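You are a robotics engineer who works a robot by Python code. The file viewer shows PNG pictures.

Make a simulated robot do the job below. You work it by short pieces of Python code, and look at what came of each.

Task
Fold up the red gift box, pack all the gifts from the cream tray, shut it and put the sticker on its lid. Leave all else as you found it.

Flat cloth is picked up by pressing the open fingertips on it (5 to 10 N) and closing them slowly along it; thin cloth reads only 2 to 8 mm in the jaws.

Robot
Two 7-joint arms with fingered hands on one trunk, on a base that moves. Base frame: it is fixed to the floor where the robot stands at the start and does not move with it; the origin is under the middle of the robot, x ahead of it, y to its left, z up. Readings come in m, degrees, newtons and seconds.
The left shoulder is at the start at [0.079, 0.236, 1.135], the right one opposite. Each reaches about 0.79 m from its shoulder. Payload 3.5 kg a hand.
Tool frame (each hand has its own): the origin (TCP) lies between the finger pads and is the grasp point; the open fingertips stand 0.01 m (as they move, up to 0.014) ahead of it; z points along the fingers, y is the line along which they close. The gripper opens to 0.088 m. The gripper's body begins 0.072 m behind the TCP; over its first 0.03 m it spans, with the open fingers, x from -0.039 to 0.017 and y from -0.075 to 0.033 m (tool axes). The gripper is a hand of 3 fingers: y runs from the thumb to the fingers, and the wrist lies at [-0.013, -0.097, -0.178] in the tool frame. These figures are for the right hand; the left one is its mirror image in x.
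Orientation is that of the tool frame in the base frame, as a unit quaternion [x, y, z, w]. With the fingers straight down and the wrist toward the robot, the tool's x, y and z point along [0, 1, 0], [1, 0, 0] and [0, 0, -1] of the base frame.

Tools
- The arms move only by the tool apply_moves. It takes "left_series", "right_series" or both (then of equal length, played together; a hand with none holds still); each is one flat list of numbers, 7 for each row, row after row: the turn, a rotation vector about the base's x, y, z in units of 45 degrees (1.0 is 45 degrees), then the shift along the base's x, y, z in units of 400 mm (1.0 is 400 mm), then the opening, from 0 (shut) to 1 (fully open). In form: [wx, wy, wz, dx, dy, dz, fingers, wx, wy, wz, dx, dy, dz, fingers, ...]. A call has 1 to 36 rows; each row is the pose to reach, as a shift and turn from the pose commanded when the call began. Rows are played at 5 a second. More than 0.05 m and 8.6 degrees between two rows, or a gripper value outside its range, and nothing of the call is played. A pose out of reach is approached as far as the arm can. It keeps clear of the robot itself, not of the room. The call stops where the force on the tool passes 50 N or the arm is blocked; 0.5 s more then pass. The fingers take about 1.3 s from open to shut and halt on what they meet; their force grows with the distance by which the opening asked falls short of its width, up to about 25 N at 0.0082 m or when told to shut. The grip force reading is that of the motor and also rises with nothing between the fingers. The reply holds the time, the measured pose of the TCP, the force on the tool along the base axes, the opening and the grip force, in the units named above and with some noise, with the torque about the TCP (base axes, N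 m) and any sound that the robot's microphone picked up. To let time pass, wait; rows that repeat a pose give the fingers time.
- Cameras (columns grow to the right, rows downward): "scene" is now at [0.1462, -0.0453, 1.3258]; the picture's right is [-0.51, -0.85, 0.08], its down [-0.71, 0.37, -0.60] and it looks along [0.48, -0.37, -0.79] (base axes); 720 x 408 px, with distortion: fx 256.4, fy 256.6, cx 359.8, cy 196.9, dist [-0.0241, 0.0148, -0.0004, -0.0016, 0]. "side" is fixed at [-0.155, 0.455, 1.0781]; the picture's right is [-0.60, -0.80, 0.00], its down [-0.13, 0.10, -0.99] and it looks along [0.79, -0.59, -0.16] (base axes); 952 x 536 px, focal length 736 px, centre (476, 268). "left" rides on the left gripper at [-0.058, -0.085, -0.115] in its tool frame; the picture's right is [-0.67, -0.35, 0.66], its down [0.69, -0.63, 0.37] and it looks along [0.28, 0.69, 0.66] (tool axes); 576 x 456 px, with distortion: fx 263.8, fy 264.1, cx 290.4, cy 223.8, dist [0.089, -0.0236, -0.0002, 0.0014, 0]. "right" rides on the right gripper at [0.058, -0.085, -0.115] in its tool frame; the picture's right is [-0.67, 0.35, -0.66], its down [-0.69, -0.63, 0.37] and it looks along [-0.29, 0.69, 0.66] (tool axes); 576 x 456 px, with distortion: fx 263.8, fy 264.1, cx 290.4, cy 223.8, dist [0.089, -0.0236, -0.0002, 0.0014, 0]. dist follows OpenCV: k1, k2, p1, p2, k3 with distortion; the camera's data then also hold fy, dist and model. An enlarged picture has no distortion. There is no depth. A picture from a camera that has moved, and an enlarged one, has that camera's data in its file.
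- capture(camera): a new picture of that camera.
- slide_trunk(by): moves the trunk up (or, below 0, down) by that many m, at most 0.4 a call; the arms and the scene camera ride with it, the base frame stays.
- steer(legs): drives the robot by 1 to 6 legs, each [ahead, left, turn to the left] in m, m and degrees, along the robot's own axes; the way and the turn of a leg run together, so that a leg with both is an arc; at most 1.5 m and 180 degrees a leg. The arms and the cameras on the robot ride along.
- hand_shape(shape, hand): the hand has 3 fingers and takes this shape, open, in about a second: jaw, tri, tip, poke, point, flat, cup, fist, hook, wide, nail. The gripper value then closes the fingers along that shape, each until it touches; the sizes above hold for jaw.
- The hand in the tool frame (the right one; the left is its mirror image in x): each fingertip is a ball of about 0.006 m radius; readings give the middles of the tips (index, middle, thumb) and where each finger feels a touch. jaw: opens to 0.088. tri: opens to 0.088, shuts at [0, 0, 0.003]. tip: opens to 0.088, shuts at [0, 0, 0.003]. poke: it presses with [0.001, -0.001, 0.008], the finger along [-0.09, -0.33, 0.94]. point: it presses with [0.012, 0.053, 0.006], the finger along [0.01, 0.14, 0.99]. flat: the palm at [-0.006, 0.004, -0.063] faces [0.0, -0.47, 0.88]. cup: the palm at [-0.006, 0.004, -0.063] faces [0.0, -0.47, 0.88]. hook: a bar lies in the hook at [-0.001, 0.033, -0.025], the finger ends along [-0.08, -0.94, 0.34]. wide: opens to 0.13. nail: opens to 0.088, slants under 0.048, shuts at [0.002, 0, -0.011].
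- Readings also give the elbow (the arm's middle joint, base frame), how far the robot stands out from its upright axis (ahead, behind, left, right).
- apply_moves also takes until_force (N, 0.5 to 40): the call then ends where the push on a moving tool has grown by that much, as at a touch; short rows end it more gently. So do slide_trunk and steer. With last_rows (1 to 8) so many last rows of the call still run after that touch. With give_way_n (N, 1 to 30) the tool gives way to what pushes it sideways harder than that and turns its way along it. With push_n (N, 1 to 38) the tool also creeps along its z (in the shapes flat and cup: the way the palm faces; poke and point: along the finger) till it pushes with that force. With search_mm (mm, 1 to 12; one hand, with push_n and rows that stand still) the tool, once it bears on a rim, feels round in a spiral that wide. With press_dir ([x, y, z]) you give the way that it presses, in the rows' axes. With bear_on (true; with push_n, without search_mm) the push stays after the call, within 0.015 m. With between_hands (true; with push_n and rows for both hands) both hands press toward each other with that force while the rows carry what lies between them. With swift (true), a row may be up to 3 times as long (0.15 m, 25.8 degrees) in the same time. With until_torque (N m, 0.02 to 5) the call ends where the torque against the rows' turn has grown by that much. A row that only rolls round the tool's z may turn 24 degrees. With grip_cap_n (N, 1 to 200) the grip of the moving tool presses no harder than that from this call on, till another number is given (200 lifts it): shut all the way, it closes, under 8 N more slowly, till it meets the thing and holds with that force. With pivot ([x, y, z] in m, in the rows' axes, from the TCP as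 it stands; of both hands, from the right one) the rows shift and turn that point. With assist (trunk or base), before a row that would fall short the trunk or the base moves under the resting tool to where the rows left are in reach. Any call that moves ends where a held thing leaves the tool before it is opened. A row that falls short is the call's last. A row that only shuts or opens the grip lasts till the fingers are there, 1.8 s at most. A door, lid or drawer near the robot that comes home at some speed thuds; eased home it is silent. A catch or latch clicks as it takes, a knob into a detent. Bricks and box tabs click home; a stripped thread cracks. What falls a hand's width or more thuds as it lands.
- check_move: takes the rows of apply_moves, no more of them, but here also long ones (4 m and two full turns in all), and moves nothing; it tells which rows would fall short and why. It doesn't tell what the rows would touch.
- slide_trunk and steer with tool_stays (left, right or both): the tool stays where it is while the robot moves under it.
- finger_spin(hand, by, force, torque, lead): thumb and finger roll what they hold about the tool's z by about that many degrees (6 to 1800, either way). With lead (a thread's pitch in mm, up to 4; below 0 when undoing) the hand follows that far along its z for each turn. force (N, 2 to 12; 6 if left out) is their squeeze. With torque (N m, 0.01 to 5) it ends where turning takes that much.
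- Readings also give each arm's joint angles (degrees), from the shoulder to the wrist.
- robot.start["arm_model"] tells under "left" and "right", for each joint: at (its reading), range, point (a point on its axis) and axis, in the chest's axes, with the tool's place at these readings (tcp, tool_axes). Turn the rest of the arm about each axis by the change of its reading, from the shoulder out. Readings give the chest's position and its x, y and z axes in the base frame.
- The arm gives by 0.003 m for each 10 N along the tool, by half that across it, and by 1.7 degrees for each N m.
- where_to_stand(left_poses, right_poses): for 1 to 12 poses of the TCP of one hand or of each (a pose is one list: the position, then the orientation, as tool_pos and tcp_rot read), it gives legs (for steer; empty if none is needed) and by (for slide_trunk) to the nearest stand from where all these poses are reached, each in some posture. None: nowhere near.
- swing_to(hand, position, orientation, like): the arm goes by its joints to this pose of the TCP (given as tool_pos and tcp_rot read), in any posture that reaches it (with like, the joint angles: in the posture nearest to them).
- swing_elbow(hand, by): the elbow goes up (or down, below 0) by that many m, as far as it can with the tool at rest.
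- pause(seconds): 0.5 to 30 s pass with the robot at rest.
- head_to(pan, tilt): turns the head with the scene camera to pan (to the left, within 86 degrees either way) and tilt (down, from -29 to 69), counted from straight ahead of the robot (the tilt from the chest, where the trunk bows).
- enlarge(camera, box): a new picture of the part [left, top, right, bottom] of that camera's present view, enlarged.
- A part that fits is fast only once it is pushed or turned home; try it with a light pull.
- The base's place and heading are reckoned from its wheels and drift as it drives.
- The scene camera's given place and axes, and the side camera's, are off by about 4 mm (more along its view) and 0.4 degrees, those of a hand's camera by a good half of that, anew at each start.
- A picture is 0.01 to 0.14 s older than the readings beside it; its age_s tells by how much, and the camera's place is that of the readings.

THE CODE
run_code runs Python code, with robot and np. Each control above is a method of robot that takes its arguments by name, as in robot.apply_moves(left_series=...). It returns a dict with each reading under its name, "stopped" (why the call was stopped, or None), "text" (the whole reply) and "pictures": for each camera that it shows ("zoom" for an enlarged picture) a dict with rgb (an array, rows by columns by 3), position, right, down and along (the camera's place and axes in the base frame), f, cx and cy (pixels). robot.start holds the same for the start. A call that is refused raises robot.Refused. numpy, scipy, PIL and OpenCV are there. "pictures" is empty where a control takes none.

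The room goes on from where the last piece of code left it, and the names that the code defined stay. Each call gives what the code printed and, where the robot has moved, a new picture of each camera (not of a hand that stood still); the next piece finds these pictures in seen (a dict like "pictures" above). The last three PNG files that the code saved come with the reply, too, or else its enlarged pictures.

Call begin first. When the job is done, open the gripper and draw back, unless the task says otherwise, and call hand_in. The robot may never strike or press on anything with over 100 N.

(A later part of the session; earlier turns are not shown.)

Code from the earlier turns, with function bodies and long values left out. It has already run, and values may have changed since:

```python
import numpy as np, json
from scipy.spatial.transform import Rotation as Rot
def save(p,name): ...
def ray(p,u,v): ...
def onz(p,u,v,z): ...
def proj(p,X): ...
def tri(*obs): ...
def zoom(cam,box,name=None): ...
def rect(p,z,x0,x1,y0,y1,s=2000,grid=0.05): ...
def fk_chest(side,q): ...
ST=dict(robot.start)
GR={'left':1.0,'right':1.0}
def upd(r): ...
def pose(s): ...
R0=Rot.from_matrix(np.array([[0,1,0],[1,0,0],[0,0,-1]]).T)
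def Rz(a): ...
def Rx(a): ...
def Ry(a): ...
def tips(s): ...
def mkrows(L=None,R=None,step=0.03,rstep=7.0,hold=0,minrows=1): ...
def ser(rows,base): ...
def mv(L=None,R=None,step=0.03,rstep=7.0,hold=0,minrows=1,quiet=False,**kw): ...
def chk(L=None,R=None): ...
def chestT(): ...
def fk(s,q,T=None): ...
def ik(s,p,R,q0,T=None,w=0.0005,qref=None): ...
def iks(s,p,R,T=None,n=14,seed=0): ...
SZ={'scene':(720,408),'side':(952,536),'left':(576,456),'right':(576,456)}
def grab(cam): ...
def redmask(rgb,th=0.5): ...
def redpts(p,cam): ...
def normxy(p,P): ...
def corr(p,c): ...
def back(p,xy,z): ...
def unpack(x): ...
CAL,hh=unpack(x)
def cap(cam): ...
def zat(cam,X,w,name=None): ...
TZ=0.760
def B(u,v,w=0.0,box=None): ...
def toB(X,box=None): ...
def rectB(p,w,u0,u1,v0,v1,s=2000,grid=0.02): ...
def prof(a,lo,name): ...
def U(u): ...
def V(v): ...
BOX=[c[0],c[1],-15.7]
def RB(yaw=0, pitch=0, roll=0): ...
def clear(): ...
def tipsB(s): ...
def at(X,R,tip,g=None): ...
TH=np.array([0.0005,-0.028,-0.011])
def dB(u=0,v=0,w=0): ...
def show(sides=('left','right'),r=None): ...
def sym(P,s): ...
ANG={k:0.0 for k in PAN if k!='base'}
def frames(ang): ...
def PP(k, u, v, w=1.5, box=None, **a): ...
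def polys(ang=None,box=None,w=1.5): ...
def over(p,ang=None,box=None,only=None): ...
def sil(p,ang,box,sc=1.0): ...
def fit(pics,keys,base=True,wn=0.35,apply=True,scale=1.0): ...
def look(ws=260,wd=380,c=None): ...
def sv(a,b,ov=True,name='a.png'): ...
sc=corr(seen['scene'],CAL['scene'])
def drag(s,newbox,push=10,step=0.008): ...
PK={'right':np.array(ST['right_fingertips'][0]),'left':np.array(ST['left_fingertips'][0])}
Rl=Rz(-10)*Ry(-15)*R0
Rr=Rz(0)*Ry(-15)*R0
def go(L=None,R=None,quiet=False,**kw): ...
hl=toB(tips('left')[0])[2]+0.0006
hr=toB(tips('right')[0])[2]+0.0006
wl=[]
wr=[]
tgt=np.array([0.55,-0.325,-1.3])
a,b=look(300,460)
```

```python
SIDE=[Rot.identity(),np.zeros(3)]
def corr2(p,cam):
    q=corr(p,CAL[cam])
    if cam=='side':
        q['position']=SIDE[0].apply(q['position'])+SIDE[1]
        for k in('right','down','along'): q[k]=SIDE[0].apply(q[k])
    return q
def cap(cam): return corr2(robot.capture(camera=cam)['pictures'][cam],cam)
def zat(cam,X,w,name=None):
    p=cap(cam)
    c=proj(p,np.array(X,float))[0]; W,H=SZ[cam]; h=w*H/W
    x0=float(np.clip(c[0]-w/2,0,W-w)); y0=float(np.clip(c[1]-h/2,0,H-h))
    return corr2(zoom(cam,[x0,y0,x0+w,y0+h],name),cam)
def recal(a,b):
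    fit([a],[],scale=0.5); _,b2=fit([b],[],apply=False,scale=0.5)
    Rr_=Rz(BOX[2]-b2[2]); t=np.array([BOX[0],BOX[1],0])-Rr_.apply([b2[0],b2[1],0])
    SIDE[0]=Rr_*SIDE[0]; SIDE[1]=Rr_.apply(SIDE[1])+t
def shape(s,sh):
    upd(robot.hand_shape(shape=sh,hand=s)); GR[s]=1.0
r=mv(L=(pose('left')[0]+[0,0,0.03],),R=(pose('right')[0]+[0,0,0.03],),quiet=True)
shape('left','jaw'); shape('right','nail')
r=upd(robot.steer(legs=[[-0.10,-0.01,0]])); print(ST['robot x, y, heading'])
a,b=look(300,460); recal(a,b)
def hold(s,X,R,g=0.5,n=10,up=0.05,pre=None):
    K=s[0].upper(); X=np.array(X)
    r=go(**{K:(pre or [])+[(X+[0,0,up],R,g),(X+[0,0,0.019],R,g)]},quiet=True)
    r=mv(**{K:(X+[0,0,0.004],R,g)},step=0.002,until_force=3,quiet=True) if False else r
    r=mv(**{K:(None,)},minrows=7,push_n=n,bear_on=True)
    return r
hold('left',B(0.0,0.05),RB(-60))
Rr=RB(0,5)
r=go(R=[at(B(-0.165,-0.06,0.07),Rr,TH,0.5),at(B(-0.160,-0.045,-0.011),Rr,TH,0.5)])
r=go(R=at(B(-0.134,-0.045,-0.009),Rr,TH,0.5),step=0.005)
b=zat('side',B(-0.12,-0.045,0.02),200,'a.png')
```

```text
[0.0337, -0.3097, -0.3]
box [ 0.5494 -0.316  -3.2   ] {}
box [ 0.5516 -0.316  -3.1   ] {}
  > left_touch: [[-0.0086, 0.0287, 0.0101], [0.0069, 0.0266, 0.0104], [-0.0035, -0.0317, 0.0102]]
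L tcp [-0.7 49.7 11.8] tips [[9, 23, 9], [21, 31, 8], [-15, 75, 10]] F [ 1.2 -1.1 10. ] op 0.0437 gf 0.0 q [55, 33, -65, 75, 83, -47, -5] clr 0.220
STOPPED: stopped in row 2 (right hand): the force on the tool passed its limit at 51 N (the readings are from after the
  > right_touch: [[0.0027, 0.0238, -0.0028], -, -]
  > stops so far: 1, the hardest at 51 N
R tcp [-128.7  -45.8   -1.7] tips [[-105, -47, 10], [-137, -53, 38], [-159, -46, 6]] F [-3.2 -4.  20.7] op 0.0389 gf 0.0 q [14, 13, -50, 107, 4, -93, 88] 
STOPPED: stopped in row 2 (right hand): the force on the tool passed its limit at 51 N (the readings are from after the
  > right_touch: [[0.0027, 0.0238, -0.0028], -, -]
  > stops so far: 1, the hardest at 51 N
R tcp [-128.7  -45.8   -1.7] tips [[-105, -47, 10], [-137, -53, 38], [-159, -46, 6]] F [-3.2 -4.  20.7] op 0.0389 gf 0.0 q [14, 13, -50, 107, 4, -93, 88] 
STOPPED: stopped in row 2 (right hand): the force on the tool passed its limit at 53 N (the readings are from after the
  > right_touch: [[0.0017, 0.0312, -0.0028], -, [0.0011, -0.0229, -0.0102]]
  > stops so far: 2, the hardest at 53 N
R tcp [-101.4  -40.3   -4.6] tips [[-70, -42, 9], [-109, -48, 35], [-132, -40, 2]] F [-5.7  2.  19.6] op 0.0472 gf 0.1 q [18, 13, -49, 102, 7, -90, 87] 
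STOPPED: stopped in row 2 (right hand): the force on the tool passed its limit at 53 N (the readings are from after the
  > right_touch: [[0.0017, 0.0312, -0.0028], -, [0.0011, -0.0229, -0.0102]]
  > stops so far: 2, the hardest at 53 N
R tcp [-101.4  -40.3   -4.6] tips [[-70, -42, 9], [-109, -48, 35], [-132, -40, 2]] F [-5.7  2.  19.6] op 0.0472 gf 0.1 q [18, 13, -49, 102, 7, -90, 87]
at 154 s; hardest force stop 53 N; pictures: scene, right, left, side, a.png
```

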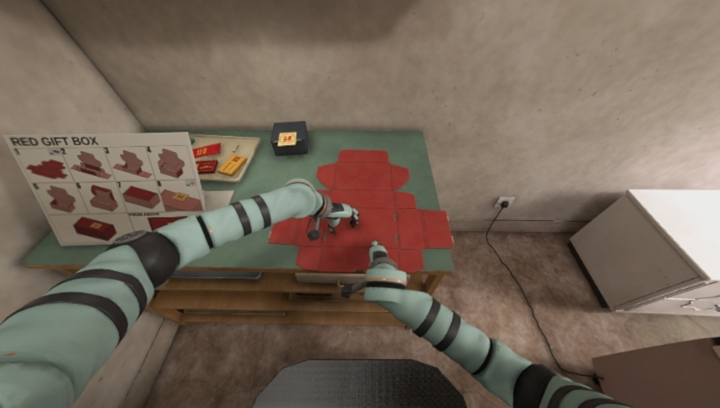

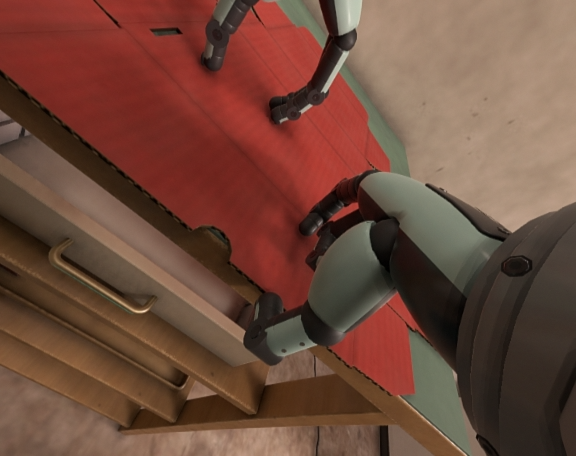

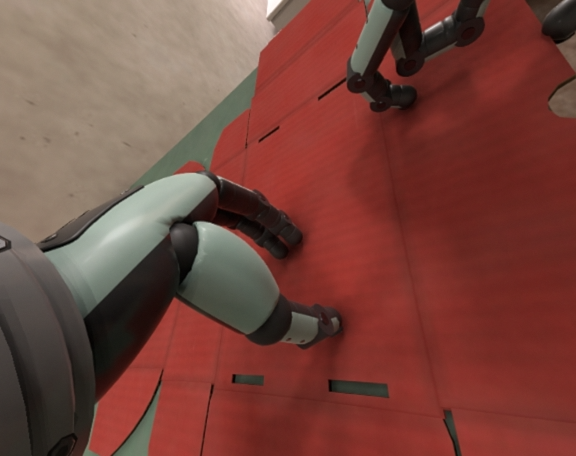

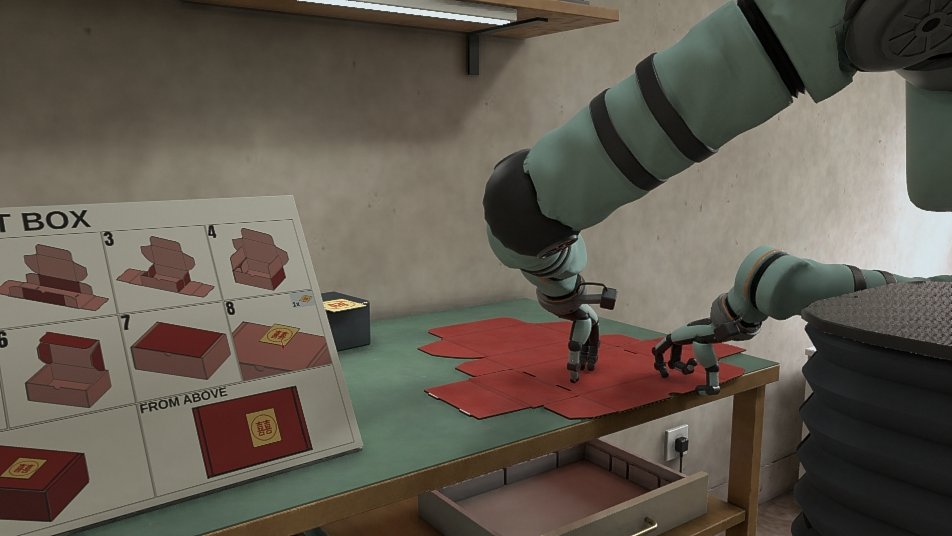

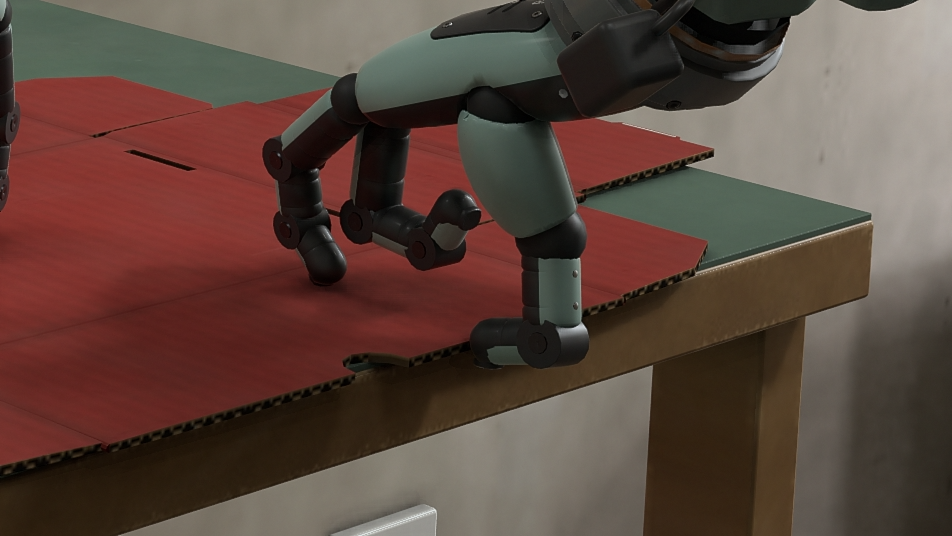

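```python
_mv0=mv
class Halt(Exception): pass
def mv(L=None,R=None,soft=False,**kw):
    # 'until_force' given with soft=True is an expected touch; any other stop or shortfall halts the script
    r=_mv0(L=L,R=R,**kw)
    if (r.get('stopped') and not (soft and 'as much as was asked' in r['stopped'])) or 'out of reach' in r['text']:
        if not r.get('stopped') and kw.get('quiet'): show(r=r)
        raise Halt(r.get('stopped') or 'out of reach')
    return r
p0=pose('right')[0]
r=mv(R=[(p0+dB(-0.008,0,0.008),),(p0+dB(-0.02,-0.02,0.06),),(p0+dB(-0.0,-0.14,0.10),)],step=0.01)
a,b=look(300,460); fit([a,b],['F']); sv(a,b)
```

```text
> stops so far: 2, the hardest at 53 N
R tcp [-102.4 -183.6   87.9] tips [[-75, -183, 101], [-109, -191, 127], [-133, -183, 96]] F [-0.5 -0.5  0.2] op 0.0439 gf 0.0 q [9, 28, -27, 129, 31, -101, 73] 
box [ 0.5656 -0.3148 -2.2   ] {'F': np.float64(0.2)}
at 159 s; pictures: scene, right, side, a.png
```

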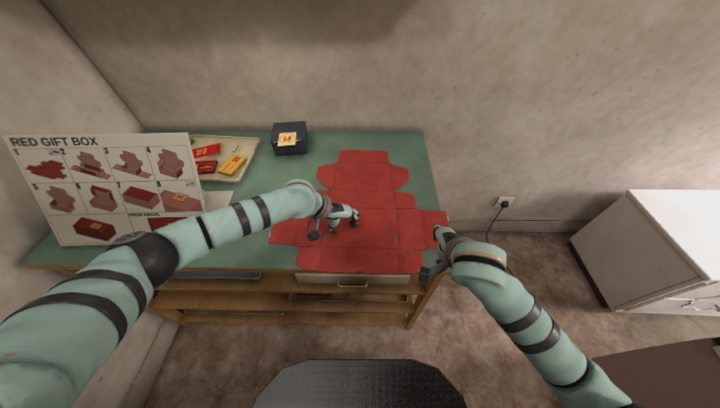

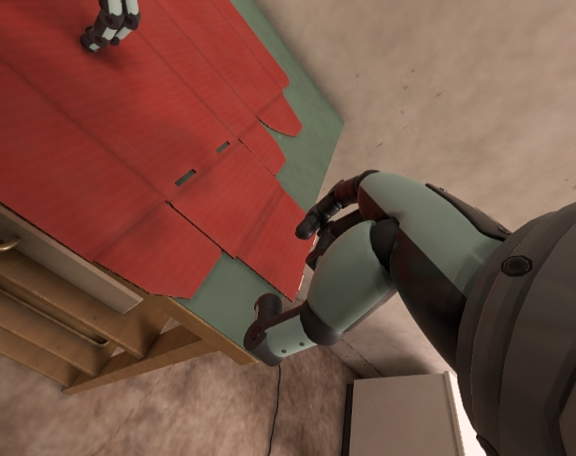

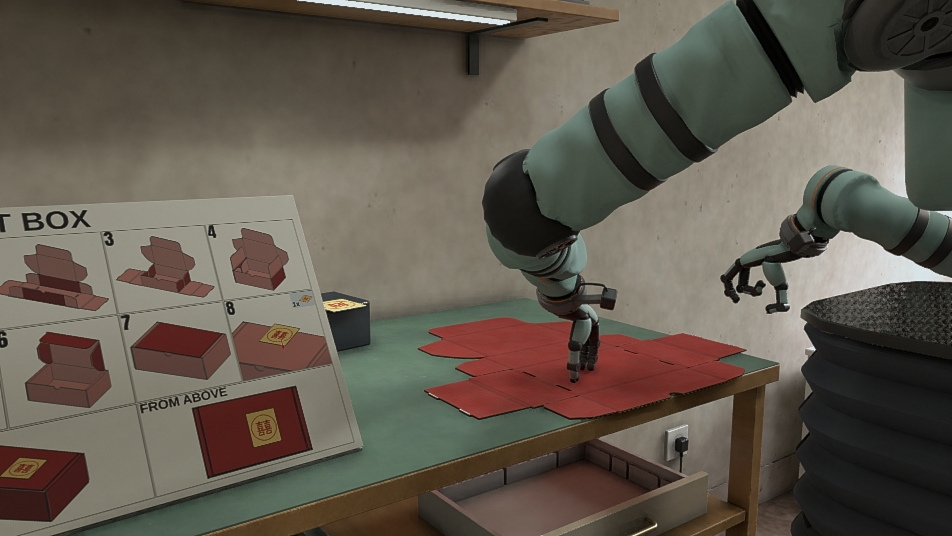

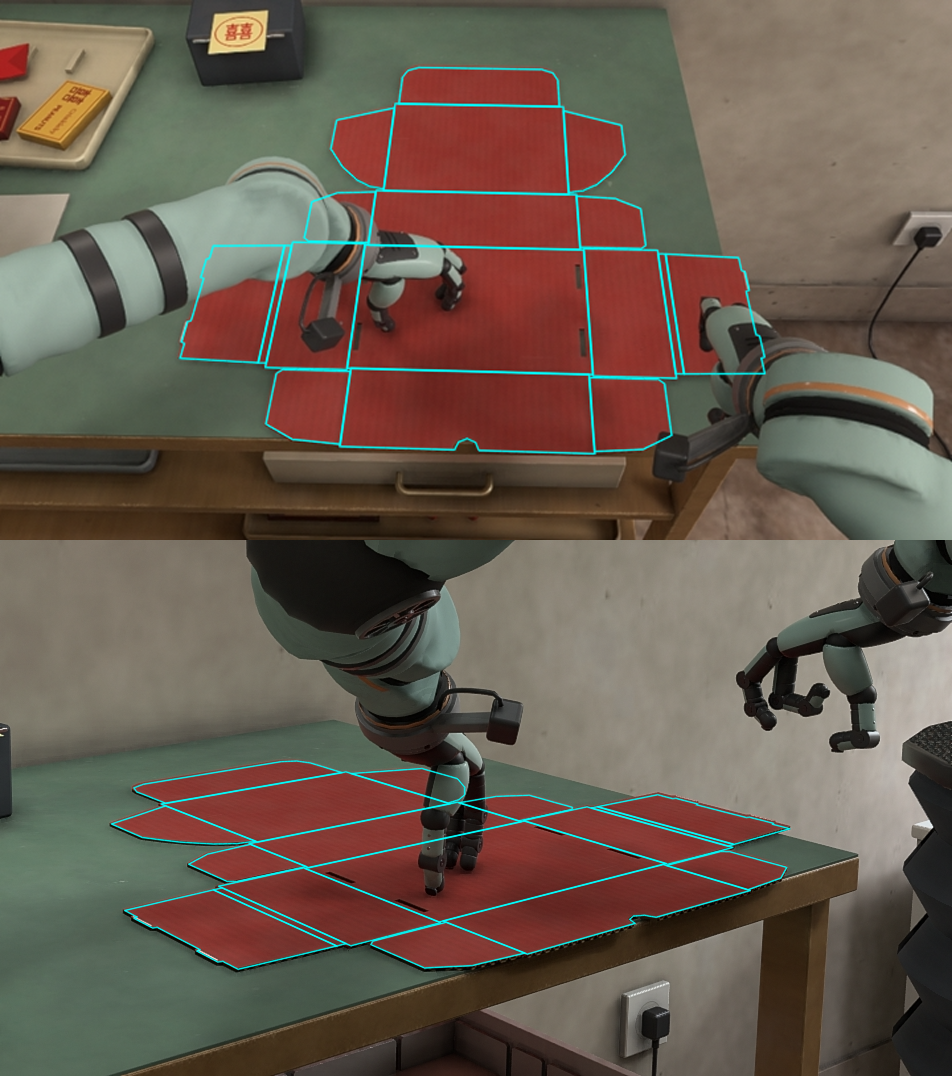

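```python
Rr=RB(10,30)
chk(R=[at(B(-0.165,-0.07,0.05),Rr,TH,0.5),at(B(-0.16,-0.06,-0.009),Rr,TH,0.5)])
r=go(R=[at(B(-0.165,-0.07,0.06),Rr,TH,0.5),at(B(-0.16,-0.06,0.02),Rr,TH,0.5)])
r=mv(R=at(B(-0.16,-0.06,-0.009),Rr,TH,0.5),step=0.004,until_force=4,hold=1)
r=mv(R=at(B(-0.130,-0.06,-0.009),Rr,TH,0.5),step=0.0015,until_force=2,soft=True)
b=zat('side',B(-0.12,-0.045,0.02),160,'a.png')
```

```text
every row is in reach
right fingertips at the last pose, as now bent (base frame): [[0.452, -0.36, 0.778], [0.412, -0.374, 0.788], [0.403, -0.367, 0.749]]
  > stops so far: 2, the hardest at 53 N
R tcp [-131.1  -57.    24.9] tips [[-112, -53, 48], [-152, -68, 58], [-162, -62, 19]] F [ 0.4 -0.5  0.1] op 0.0439 gf 0.1 q [9, 23, -54, 111, -26, -66, 87] 
  > stops so far: 2, the hardest at 53 N
R tcp [-128.5  -55.1   -4.9] tips [[-110, -52, 18], [-150, -66, 28], [-159, -59, -10]] F [ 0.1  0.4 -0.1] op 0.0439 gf 0.1 q [9, 22, -55, 104, -32, -62, 92] 
STOPPED: stopped in row 15 (right hand): the force on the tool changed by as much as was asked; the commanded pose now 
  > right_touch: [-, -, [-0.0018, -0.0259, -0.0037]]
  > stops so far: 2, the hardest at 53 N
R tcp [-109.6  -53.8   -6. ] tips [[-91, -50, 17], [-131, -65, 27], [-140, -58, -12]] F [-0.5 -0.6  0.4] op 0.0439 gf 0.0 q [12, 22, -55, 102, -29, -62, 92]
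at 167 s; pictures: scene, right, side, a.png
```

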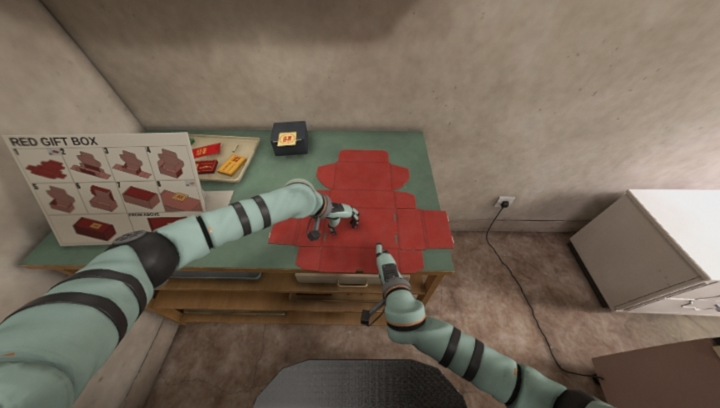

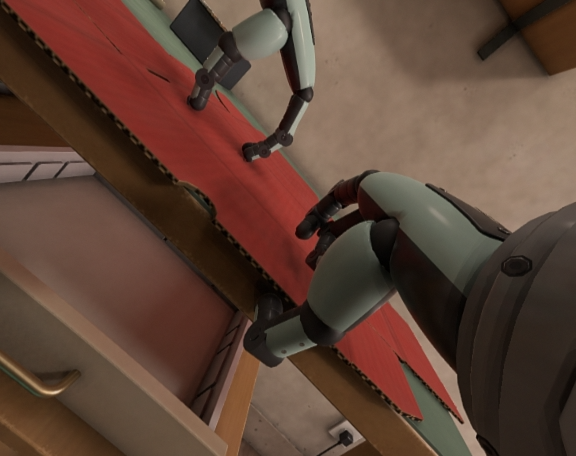

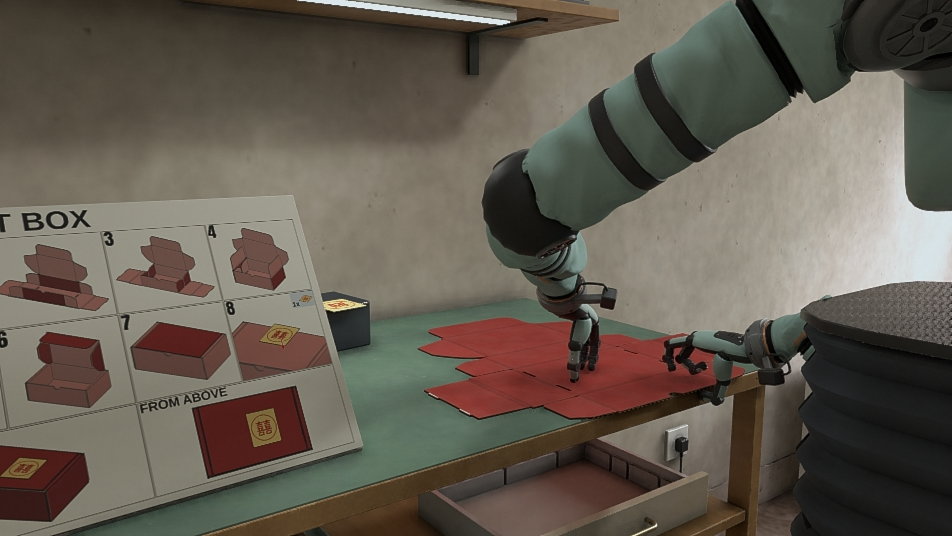

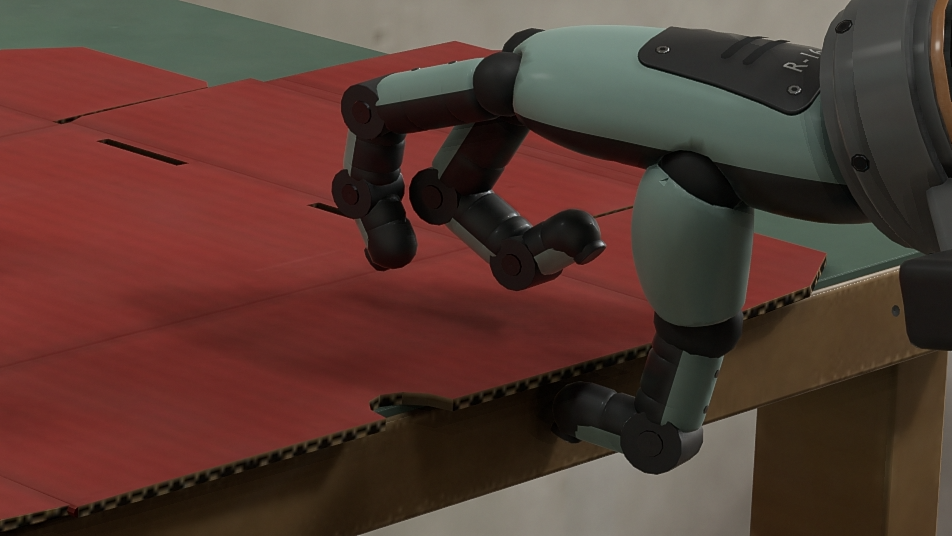

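```python
def show(sides=('left','right'),r=None):
    if r is not None:
        if r.get('stopped'): print("STOPPED:",r['stopped'][:100])
        for ln in r['text'].split('\n'):
            k=ln.split(':')[0]
            if 'joints allow' in k or k.startswith('stop'): continue
            if ('touch' in k and k.split('_')[0] in sides) or not(k=='t' or any(k.startswith(x) for x in ('left_','right_','trunk','robot x','stands','chest','head'))): print('  >',ln)
    for s in sides:
        p,R=pose(s)
        print(s[0].upper(),'tips',tipsB(s).round(0).astype(int).tolist(),'F',Rz(-BOX[2]).apply(ST[s+'_wrist_force']).round(1),'op',ST[s+'_opening'],'gf',ST[s+'_finger_force'],'q',np.round(ST[s+'_joint angles']).astype(int).tolist(),('clr %.2f'%clear() if s=='left' else ''))
def fF(a,rr=64,v=-58,pitch=8,off=6): return at(PP('F',-69-rr,v,-off,F=a),RB(10,pitch),TH)
r=mv(R=[at(B(-0.142,-0.058,0.0),RB(10,28),TH),at(B(-0.142,-0.058,0.010),RB(10,24),TH),at(B(-0.137,-0.058,0.017),RB(10,16),TH)],step=0.004,rstep=3,hold=3,until_force=10)
for a_ in (30,45,60,75,90):
    r=mv(R=[fF(a_-7.5),fF(a_)],step=0.005,rstep=3,hold=3,until_force=10)
b1=zat('side',B(-0.05,0,0.04),260)
r=mv(R=[fF(80),fF(65),fF(50)],step=0.005,hold=1)
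a,b=look(220,300); ANG['F']=75; fit([a,b],['F']); sv(a,b); save(b1,'b.png')
```

```text
> right_touch: [-, -, [0.0005, -0.0269, -0.0155]]
R tips [[-85, -48, 33], [-121, -63, 53], [-139, -58, 17]] F [-1.7 -1.6 -2.8] op 0.0446 gf 0.1 q [15, 20, -49, 108, 0, -75, 76] 
  > right_touch: [-, -, [0.0001, -0.0274, -0.0158]]
R tips [[-74, -50, 33], [-107, -64, 58], [-130, -60, 26]] F [-3.2 -1.7 -3.1] op 0.0441 gf 0.0 q [19, 18, -45, 107, 14, -84, 72] 
  > right_touch: [-, -, [-0.0002, -0.0245, -0.0149]]
R tips [[-64, -48, 50], [-97, -61, 75], [-118, -58, 44]] F [-2.1 -0.7 -2.5] op 0.0441 gf 0.0 q [20, 17, -43, 108, 17, -87, 71] 
  > right_touch: [-, -, [0.0005, -0.0248, -0.014]]
R tips [[-54, -47, 59], [-87, -60, 84], [-110, -58, 52]] F [-1.6 -2.6 -2.7] op 0.0438 gf 0.1 q [22, 17, -41, 108, 19, -88, 70] 
  > right_touch: [-, -, [-0.001, -0.025, -0.0128]]
R tips [[-37, -49, 69], [-70, -63, 94], [-93, -60, 62]] F [-2.1 -0.8 -2.8] op 0.0444 gf 0.1 q [24, 16, -40, 106, 21, -88, 69] 
  > right_touch: [-, -, [0.0001, -0.0247, -0.0133]]
R tips [[-22, -48, 74], [-55, -61, 98], [-77, -58, 67]] F [-2.5 -1.7 -2.2] op 0.044 gf 0.1 q [27, 16, -39, 103, 22, -87, 69] 
R tips [[-61, -48, 54], [-94, -61, 79], [-117, -59, 47]] F [-0.8 -0.  -0.1] op 0.0447 gf 0.1 q [21, 17, -42, 108, 17, -87, 70] 
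box [ 0.5944 -0.3103  8.3   ] {'F': np.float64(40.0)}
at 181 s; pictures: scene, right, side, a.png, b.png
```

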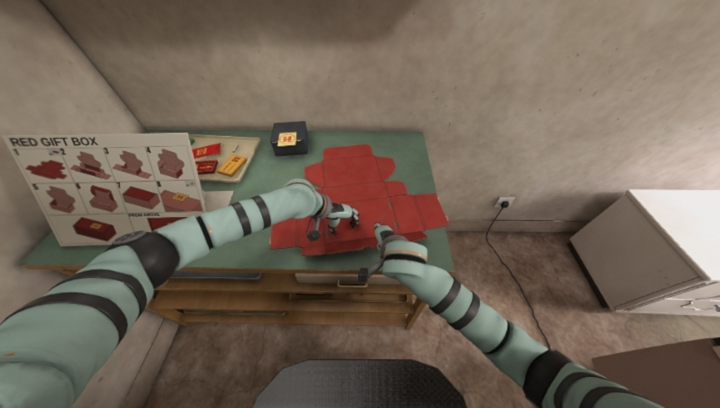

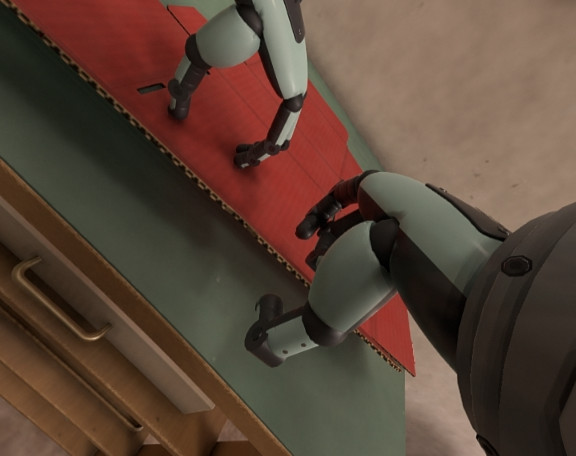

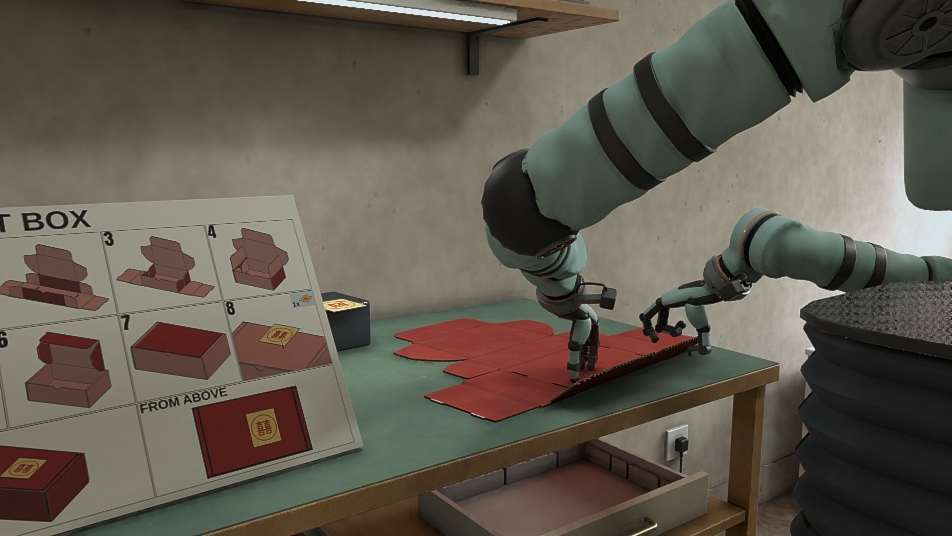

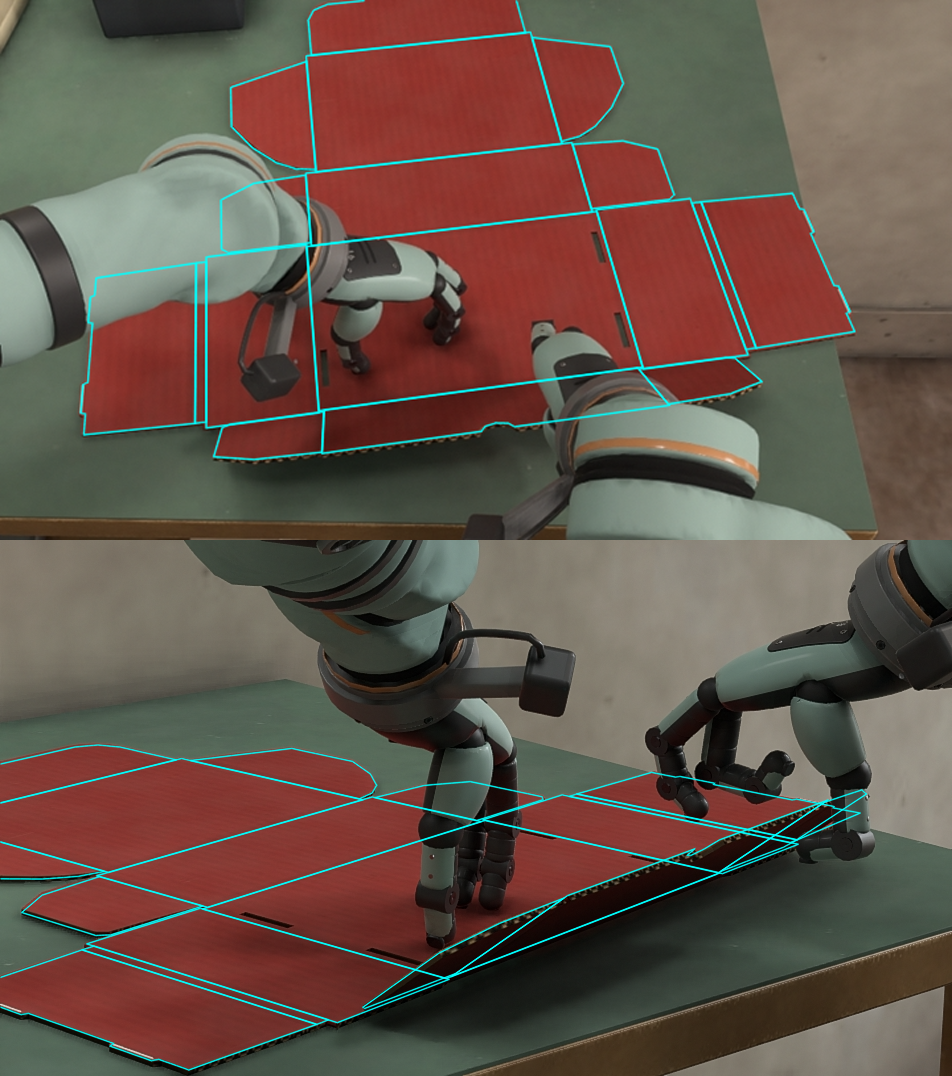

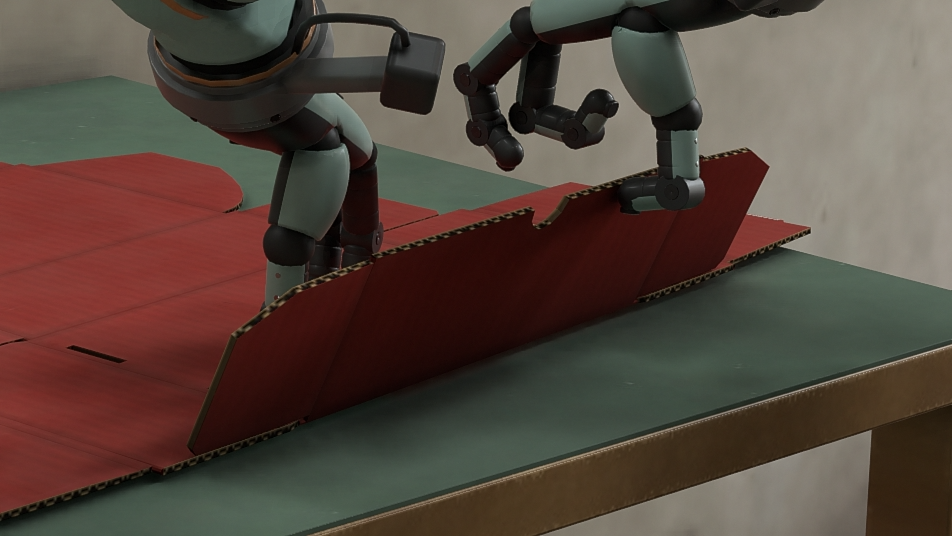

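```python
def rel(s,d): return (pose(s)[0]+np.array(d),)
r=mv(L=rel('left',[0,0,0.06]),R=rel('right',dB(-0.01,0,0)),quiet=True)
r=mv(R=rel('right',dB(-0.03,0,0.0)),quiet=True)
r=mv(R=rel('right',dB(0,-0.10,0.08)),L=([0.56,-0.12,0.87],Rz(-45)*R0,1.0),quiet=True)
r=upd(robot.steer(legs=[[0.065,0.0,0]])); print(ST['robot x, y, heading'])
a,b=look(280,400); fit([a,b],['F']); recal(a,b)
chk(L=(B(0.112,0.0,0.012),RB(-85)))
def hold(s,X,R,g=1.0,n=20,up=0.05,pre=None,h=0.017):
    K=s[0].upper(); X=np.array(X)
    r=go(**{K:(pre or [])+[(X+[0,0,up],R,g),(X+[0,0,h+0.004],R,g)]},quiet=True)
    r=mv(**{K:(None,)},minrows=8,push_n=n,bear_on=True)
    return r
sv(a,b)
```

```text
[0.1008, -0.3076, -0.3]
box [ 0.5954 -0.3103  8.3   ] {'F': np.float64(35.8)}
box [ 0.595  -0.3099  8.3   ] {}
box [ 0.5969 -0.3111  8.3   ] {}
left hand would fall short: row 3 (row 3: the arm is stretched; short by 0.016 m and 2.0 degrees; the last pose is in reach with the trunk moved by -0.1 m; with assist the robot looks for a place from which the rows are in reach)
left fingertips at the last pose, as now bent (base frame): [[0.711, -0.342, 0.769], [0.726, -0.341, 0.768], [0.693, -0.245, 0.771]]
at 186 s; pictures: scene, right, left, side, a.png
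```

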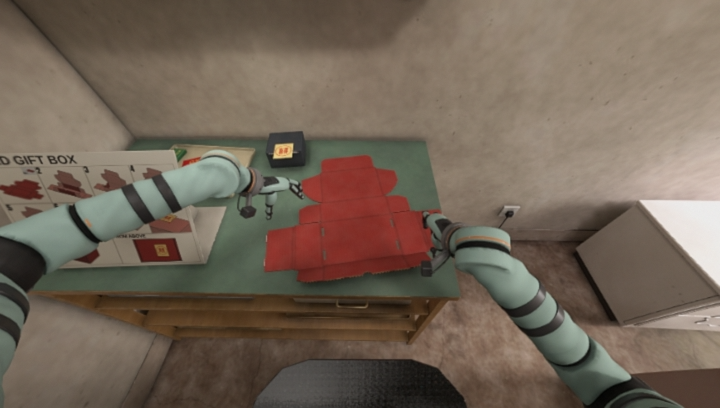

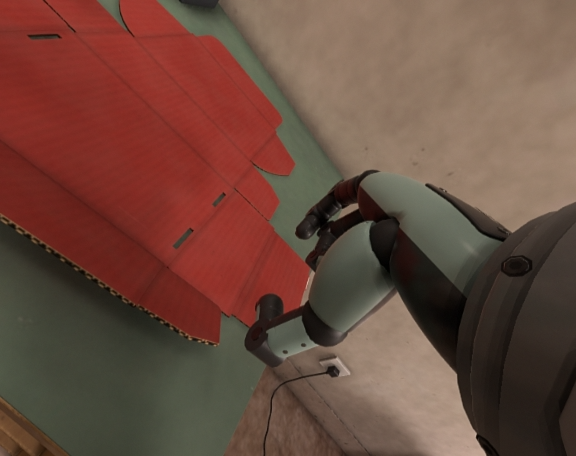

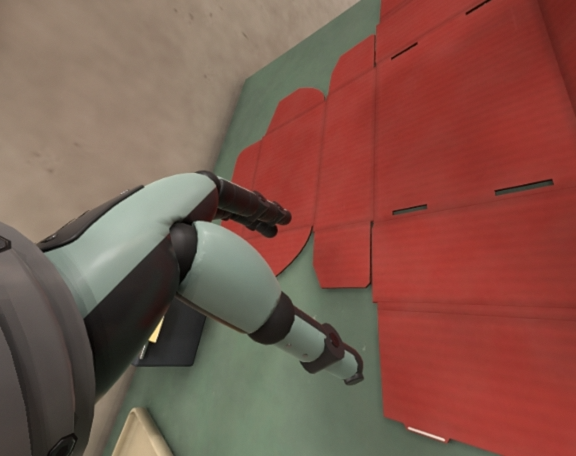

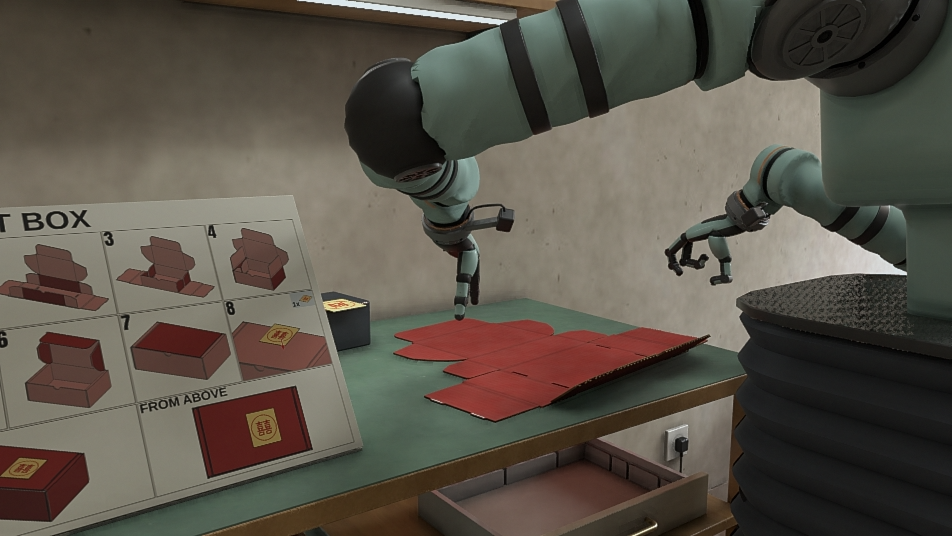

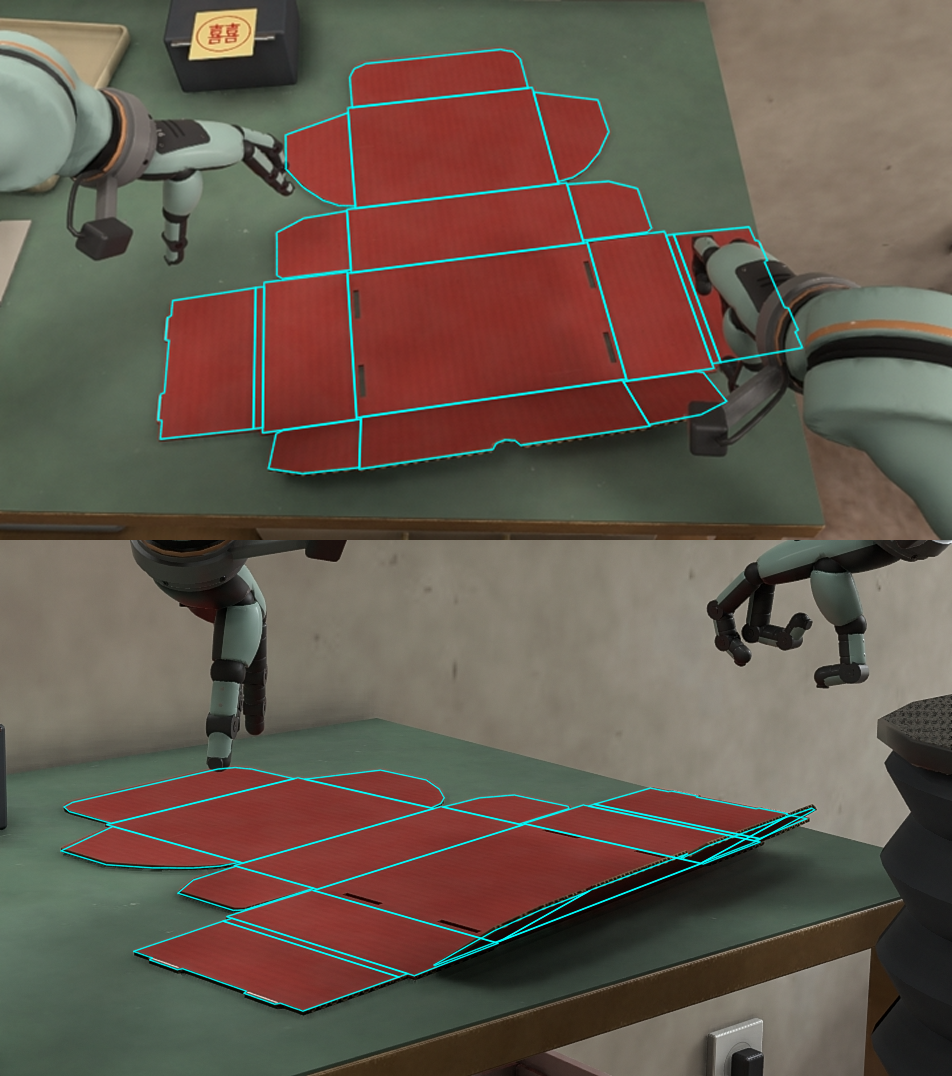

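```python
r=mv(L=rel('left',[0,0,0.05]),R=rel('right',[0,0,0.05]),quiet=True)
r=upd(robot.slide_trunk(by=-0.05)); show(r=r)
chk(L=[(B(0.11,0.02,0.06),RB(-75)),(B(0.11,0.02,0.01),RB(-75))])
hold('left',B(0.11,0.02),RB(-75),n=20)
Rr=RB(10,8)
st=PP('F',-69-58,-40,-6)
r=go(R=[at(st+dB(-0.04,-0.03,0.06),Rr,TH),at(st+dB(-0.035,0,-0.002),Rr,TH)],step=0.02)
r=mv(R=at(st+dB(0,0,-0.002),Rr,TH),step=0.004,until_force=4,hold=1)
```

```text
L tips [[83, 143, 109], [95, 151, 108], [28, 226, 111]] F [-0.3 -0.2  0.3] op 0.0821 gf 0.1 q [57, 66, -53, 105, 89, -58, 22] clr 0.13
R tips [[-74, -146, 135], [-109, -153, 160], [-132, -147, 128]] F [-0.8  0.2  0.4] op 0.0448 gf 0.1 q [16, 12, -14, 138, 44, -121, 57] 
every row is in reach
left fingertips at the last pose, as now bent (base frame): [[0.715, -0.321, 0.767], [0.73, -0.317, 0.766], [0.681, -0.229, 0.768]]
  > left_touch: [-, [0.0078, 0.053, 0.0098], [0.0, -0.0494, 0.006]]
L tips [[117, -29, 10], [131, -25, 10], [97, 69, 8]] F [ 0.7  4.3 23.2] op 0.0849 gf 0.0 q [65, 26, -55, 57, 98, -57, -23] clr 0.16
R tips [[-102, -30, 37], [-135, -44, 61], [-158, -41, 29]] F [-0. -1.  0.] op 0.0448 gf 0.0 q [9, 15, -39, 127, 19, -92, 55] 
  > right_touch: [-, -, [-0.0035, -0.0368, -0.0275]]
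R tips [[-66, -30, 36], [-99, -44, 60], [-122, -41, 28]] F [-2.5 -1.   2.1] op 0.0451 gf 0.0 q [14, 14, -36, 121, 22, -91, 54]
at 199 s; pictures: scene, right, left, side
```

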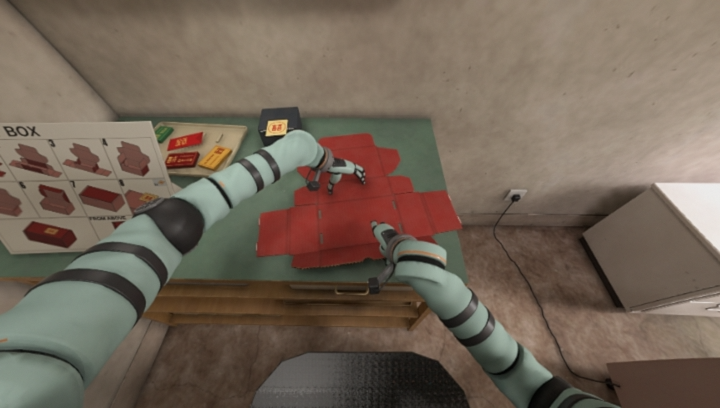

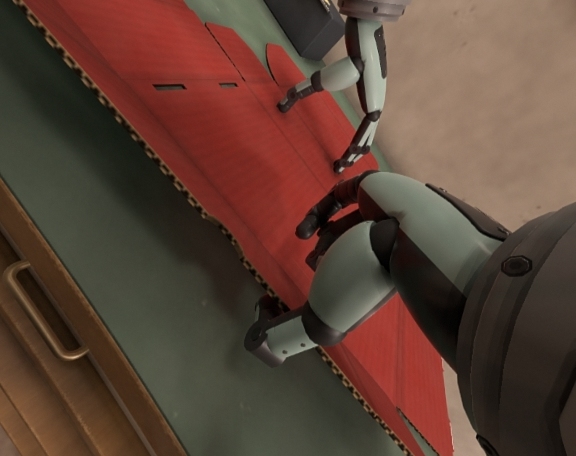

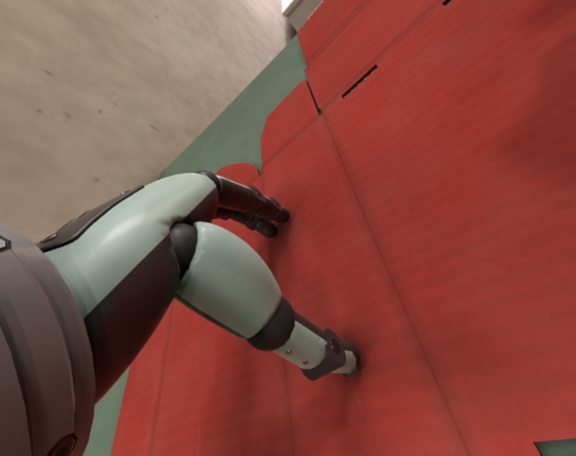

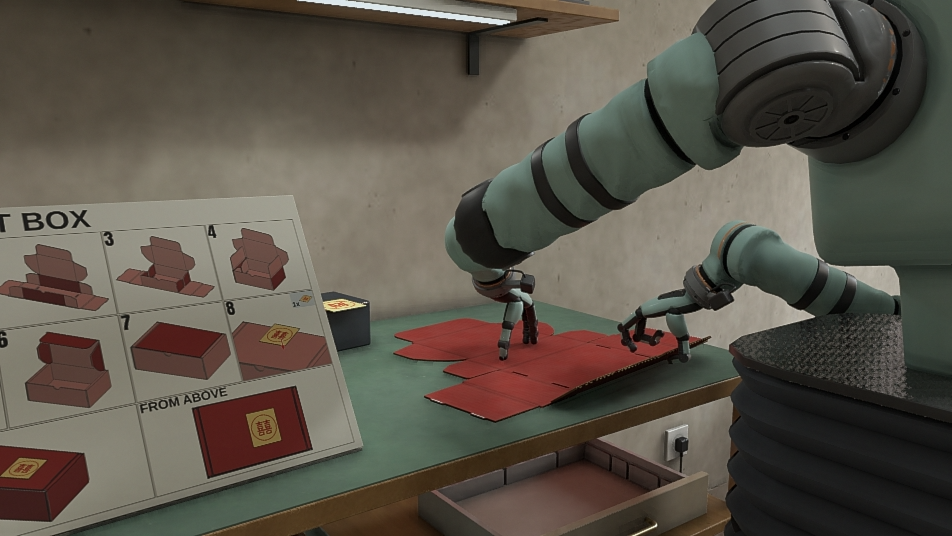

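```python
def fT(t,pt=(-0.122,0.029),v=-0.04):
    d=Ry(t).apply([pt[0]-0.069,0,pt[1]-0.0015]); return at(B(0.069+d[0],v,0.0015+d[2]),RB(10,8-t*0.16),TH)
for t in (12,25,38,50):
    r=mv(R=[fT(t-6),fT(t)],step=0.01,rstep=3,hold=3,until_force=8)
    if t==25: b0=zat('side',B(0,0,0.08),420)
b1=zat('side',B(0,0,0.08),420)
save(np.vstack([b0['rgb'],b1['rgb']]),'a.png')
```

```text
> right_touch: [-, -, [-0.0002, -0.0244, -0.0153]]
R tips [[-57, -32, 71], [-89, -45, 96], [-113, -43, 65]] F [-0.4  0.2 -2.1] op 0.0444 gf 0.1 q [20, 12, -34, 124, 31, -103, 57] 
  > right_touch: [-, -, [-0.0012, -0.0245, -0.0128]]
R tips [[-38, -29, 109], [-69, -42, 137], [-94, -40, 107]] F [-0.9 -0.2 -0.4] op 0.0444 gf 0.0 q [30, 12, -32, 123, 44, -117, 67] 
  > right_touch: [-, -, [-0.0016, -0.0236, -0.0125]]
R tips [[-10, -31, 146], [-40, -44, 174], [-67, -42, 144]] F [-1.5  0.5 -0.8] op 0.0445 gf 0.0 q [38, 11, -28, 119, 54, -126, 71] 
  > right_touch: [-, -, [-0.0012, -0.0225, -0.0115]]
R tips [[22, -30, 163], [-7, -42, 193], [-33, -40, 165]] F [-2.5 -0.1 -0.4] op 0.0443 gf 0.2 q [47, 13, -27, 111, 61, -126, 74]
at 213 s; pictures: scene, right, side, a.png
```

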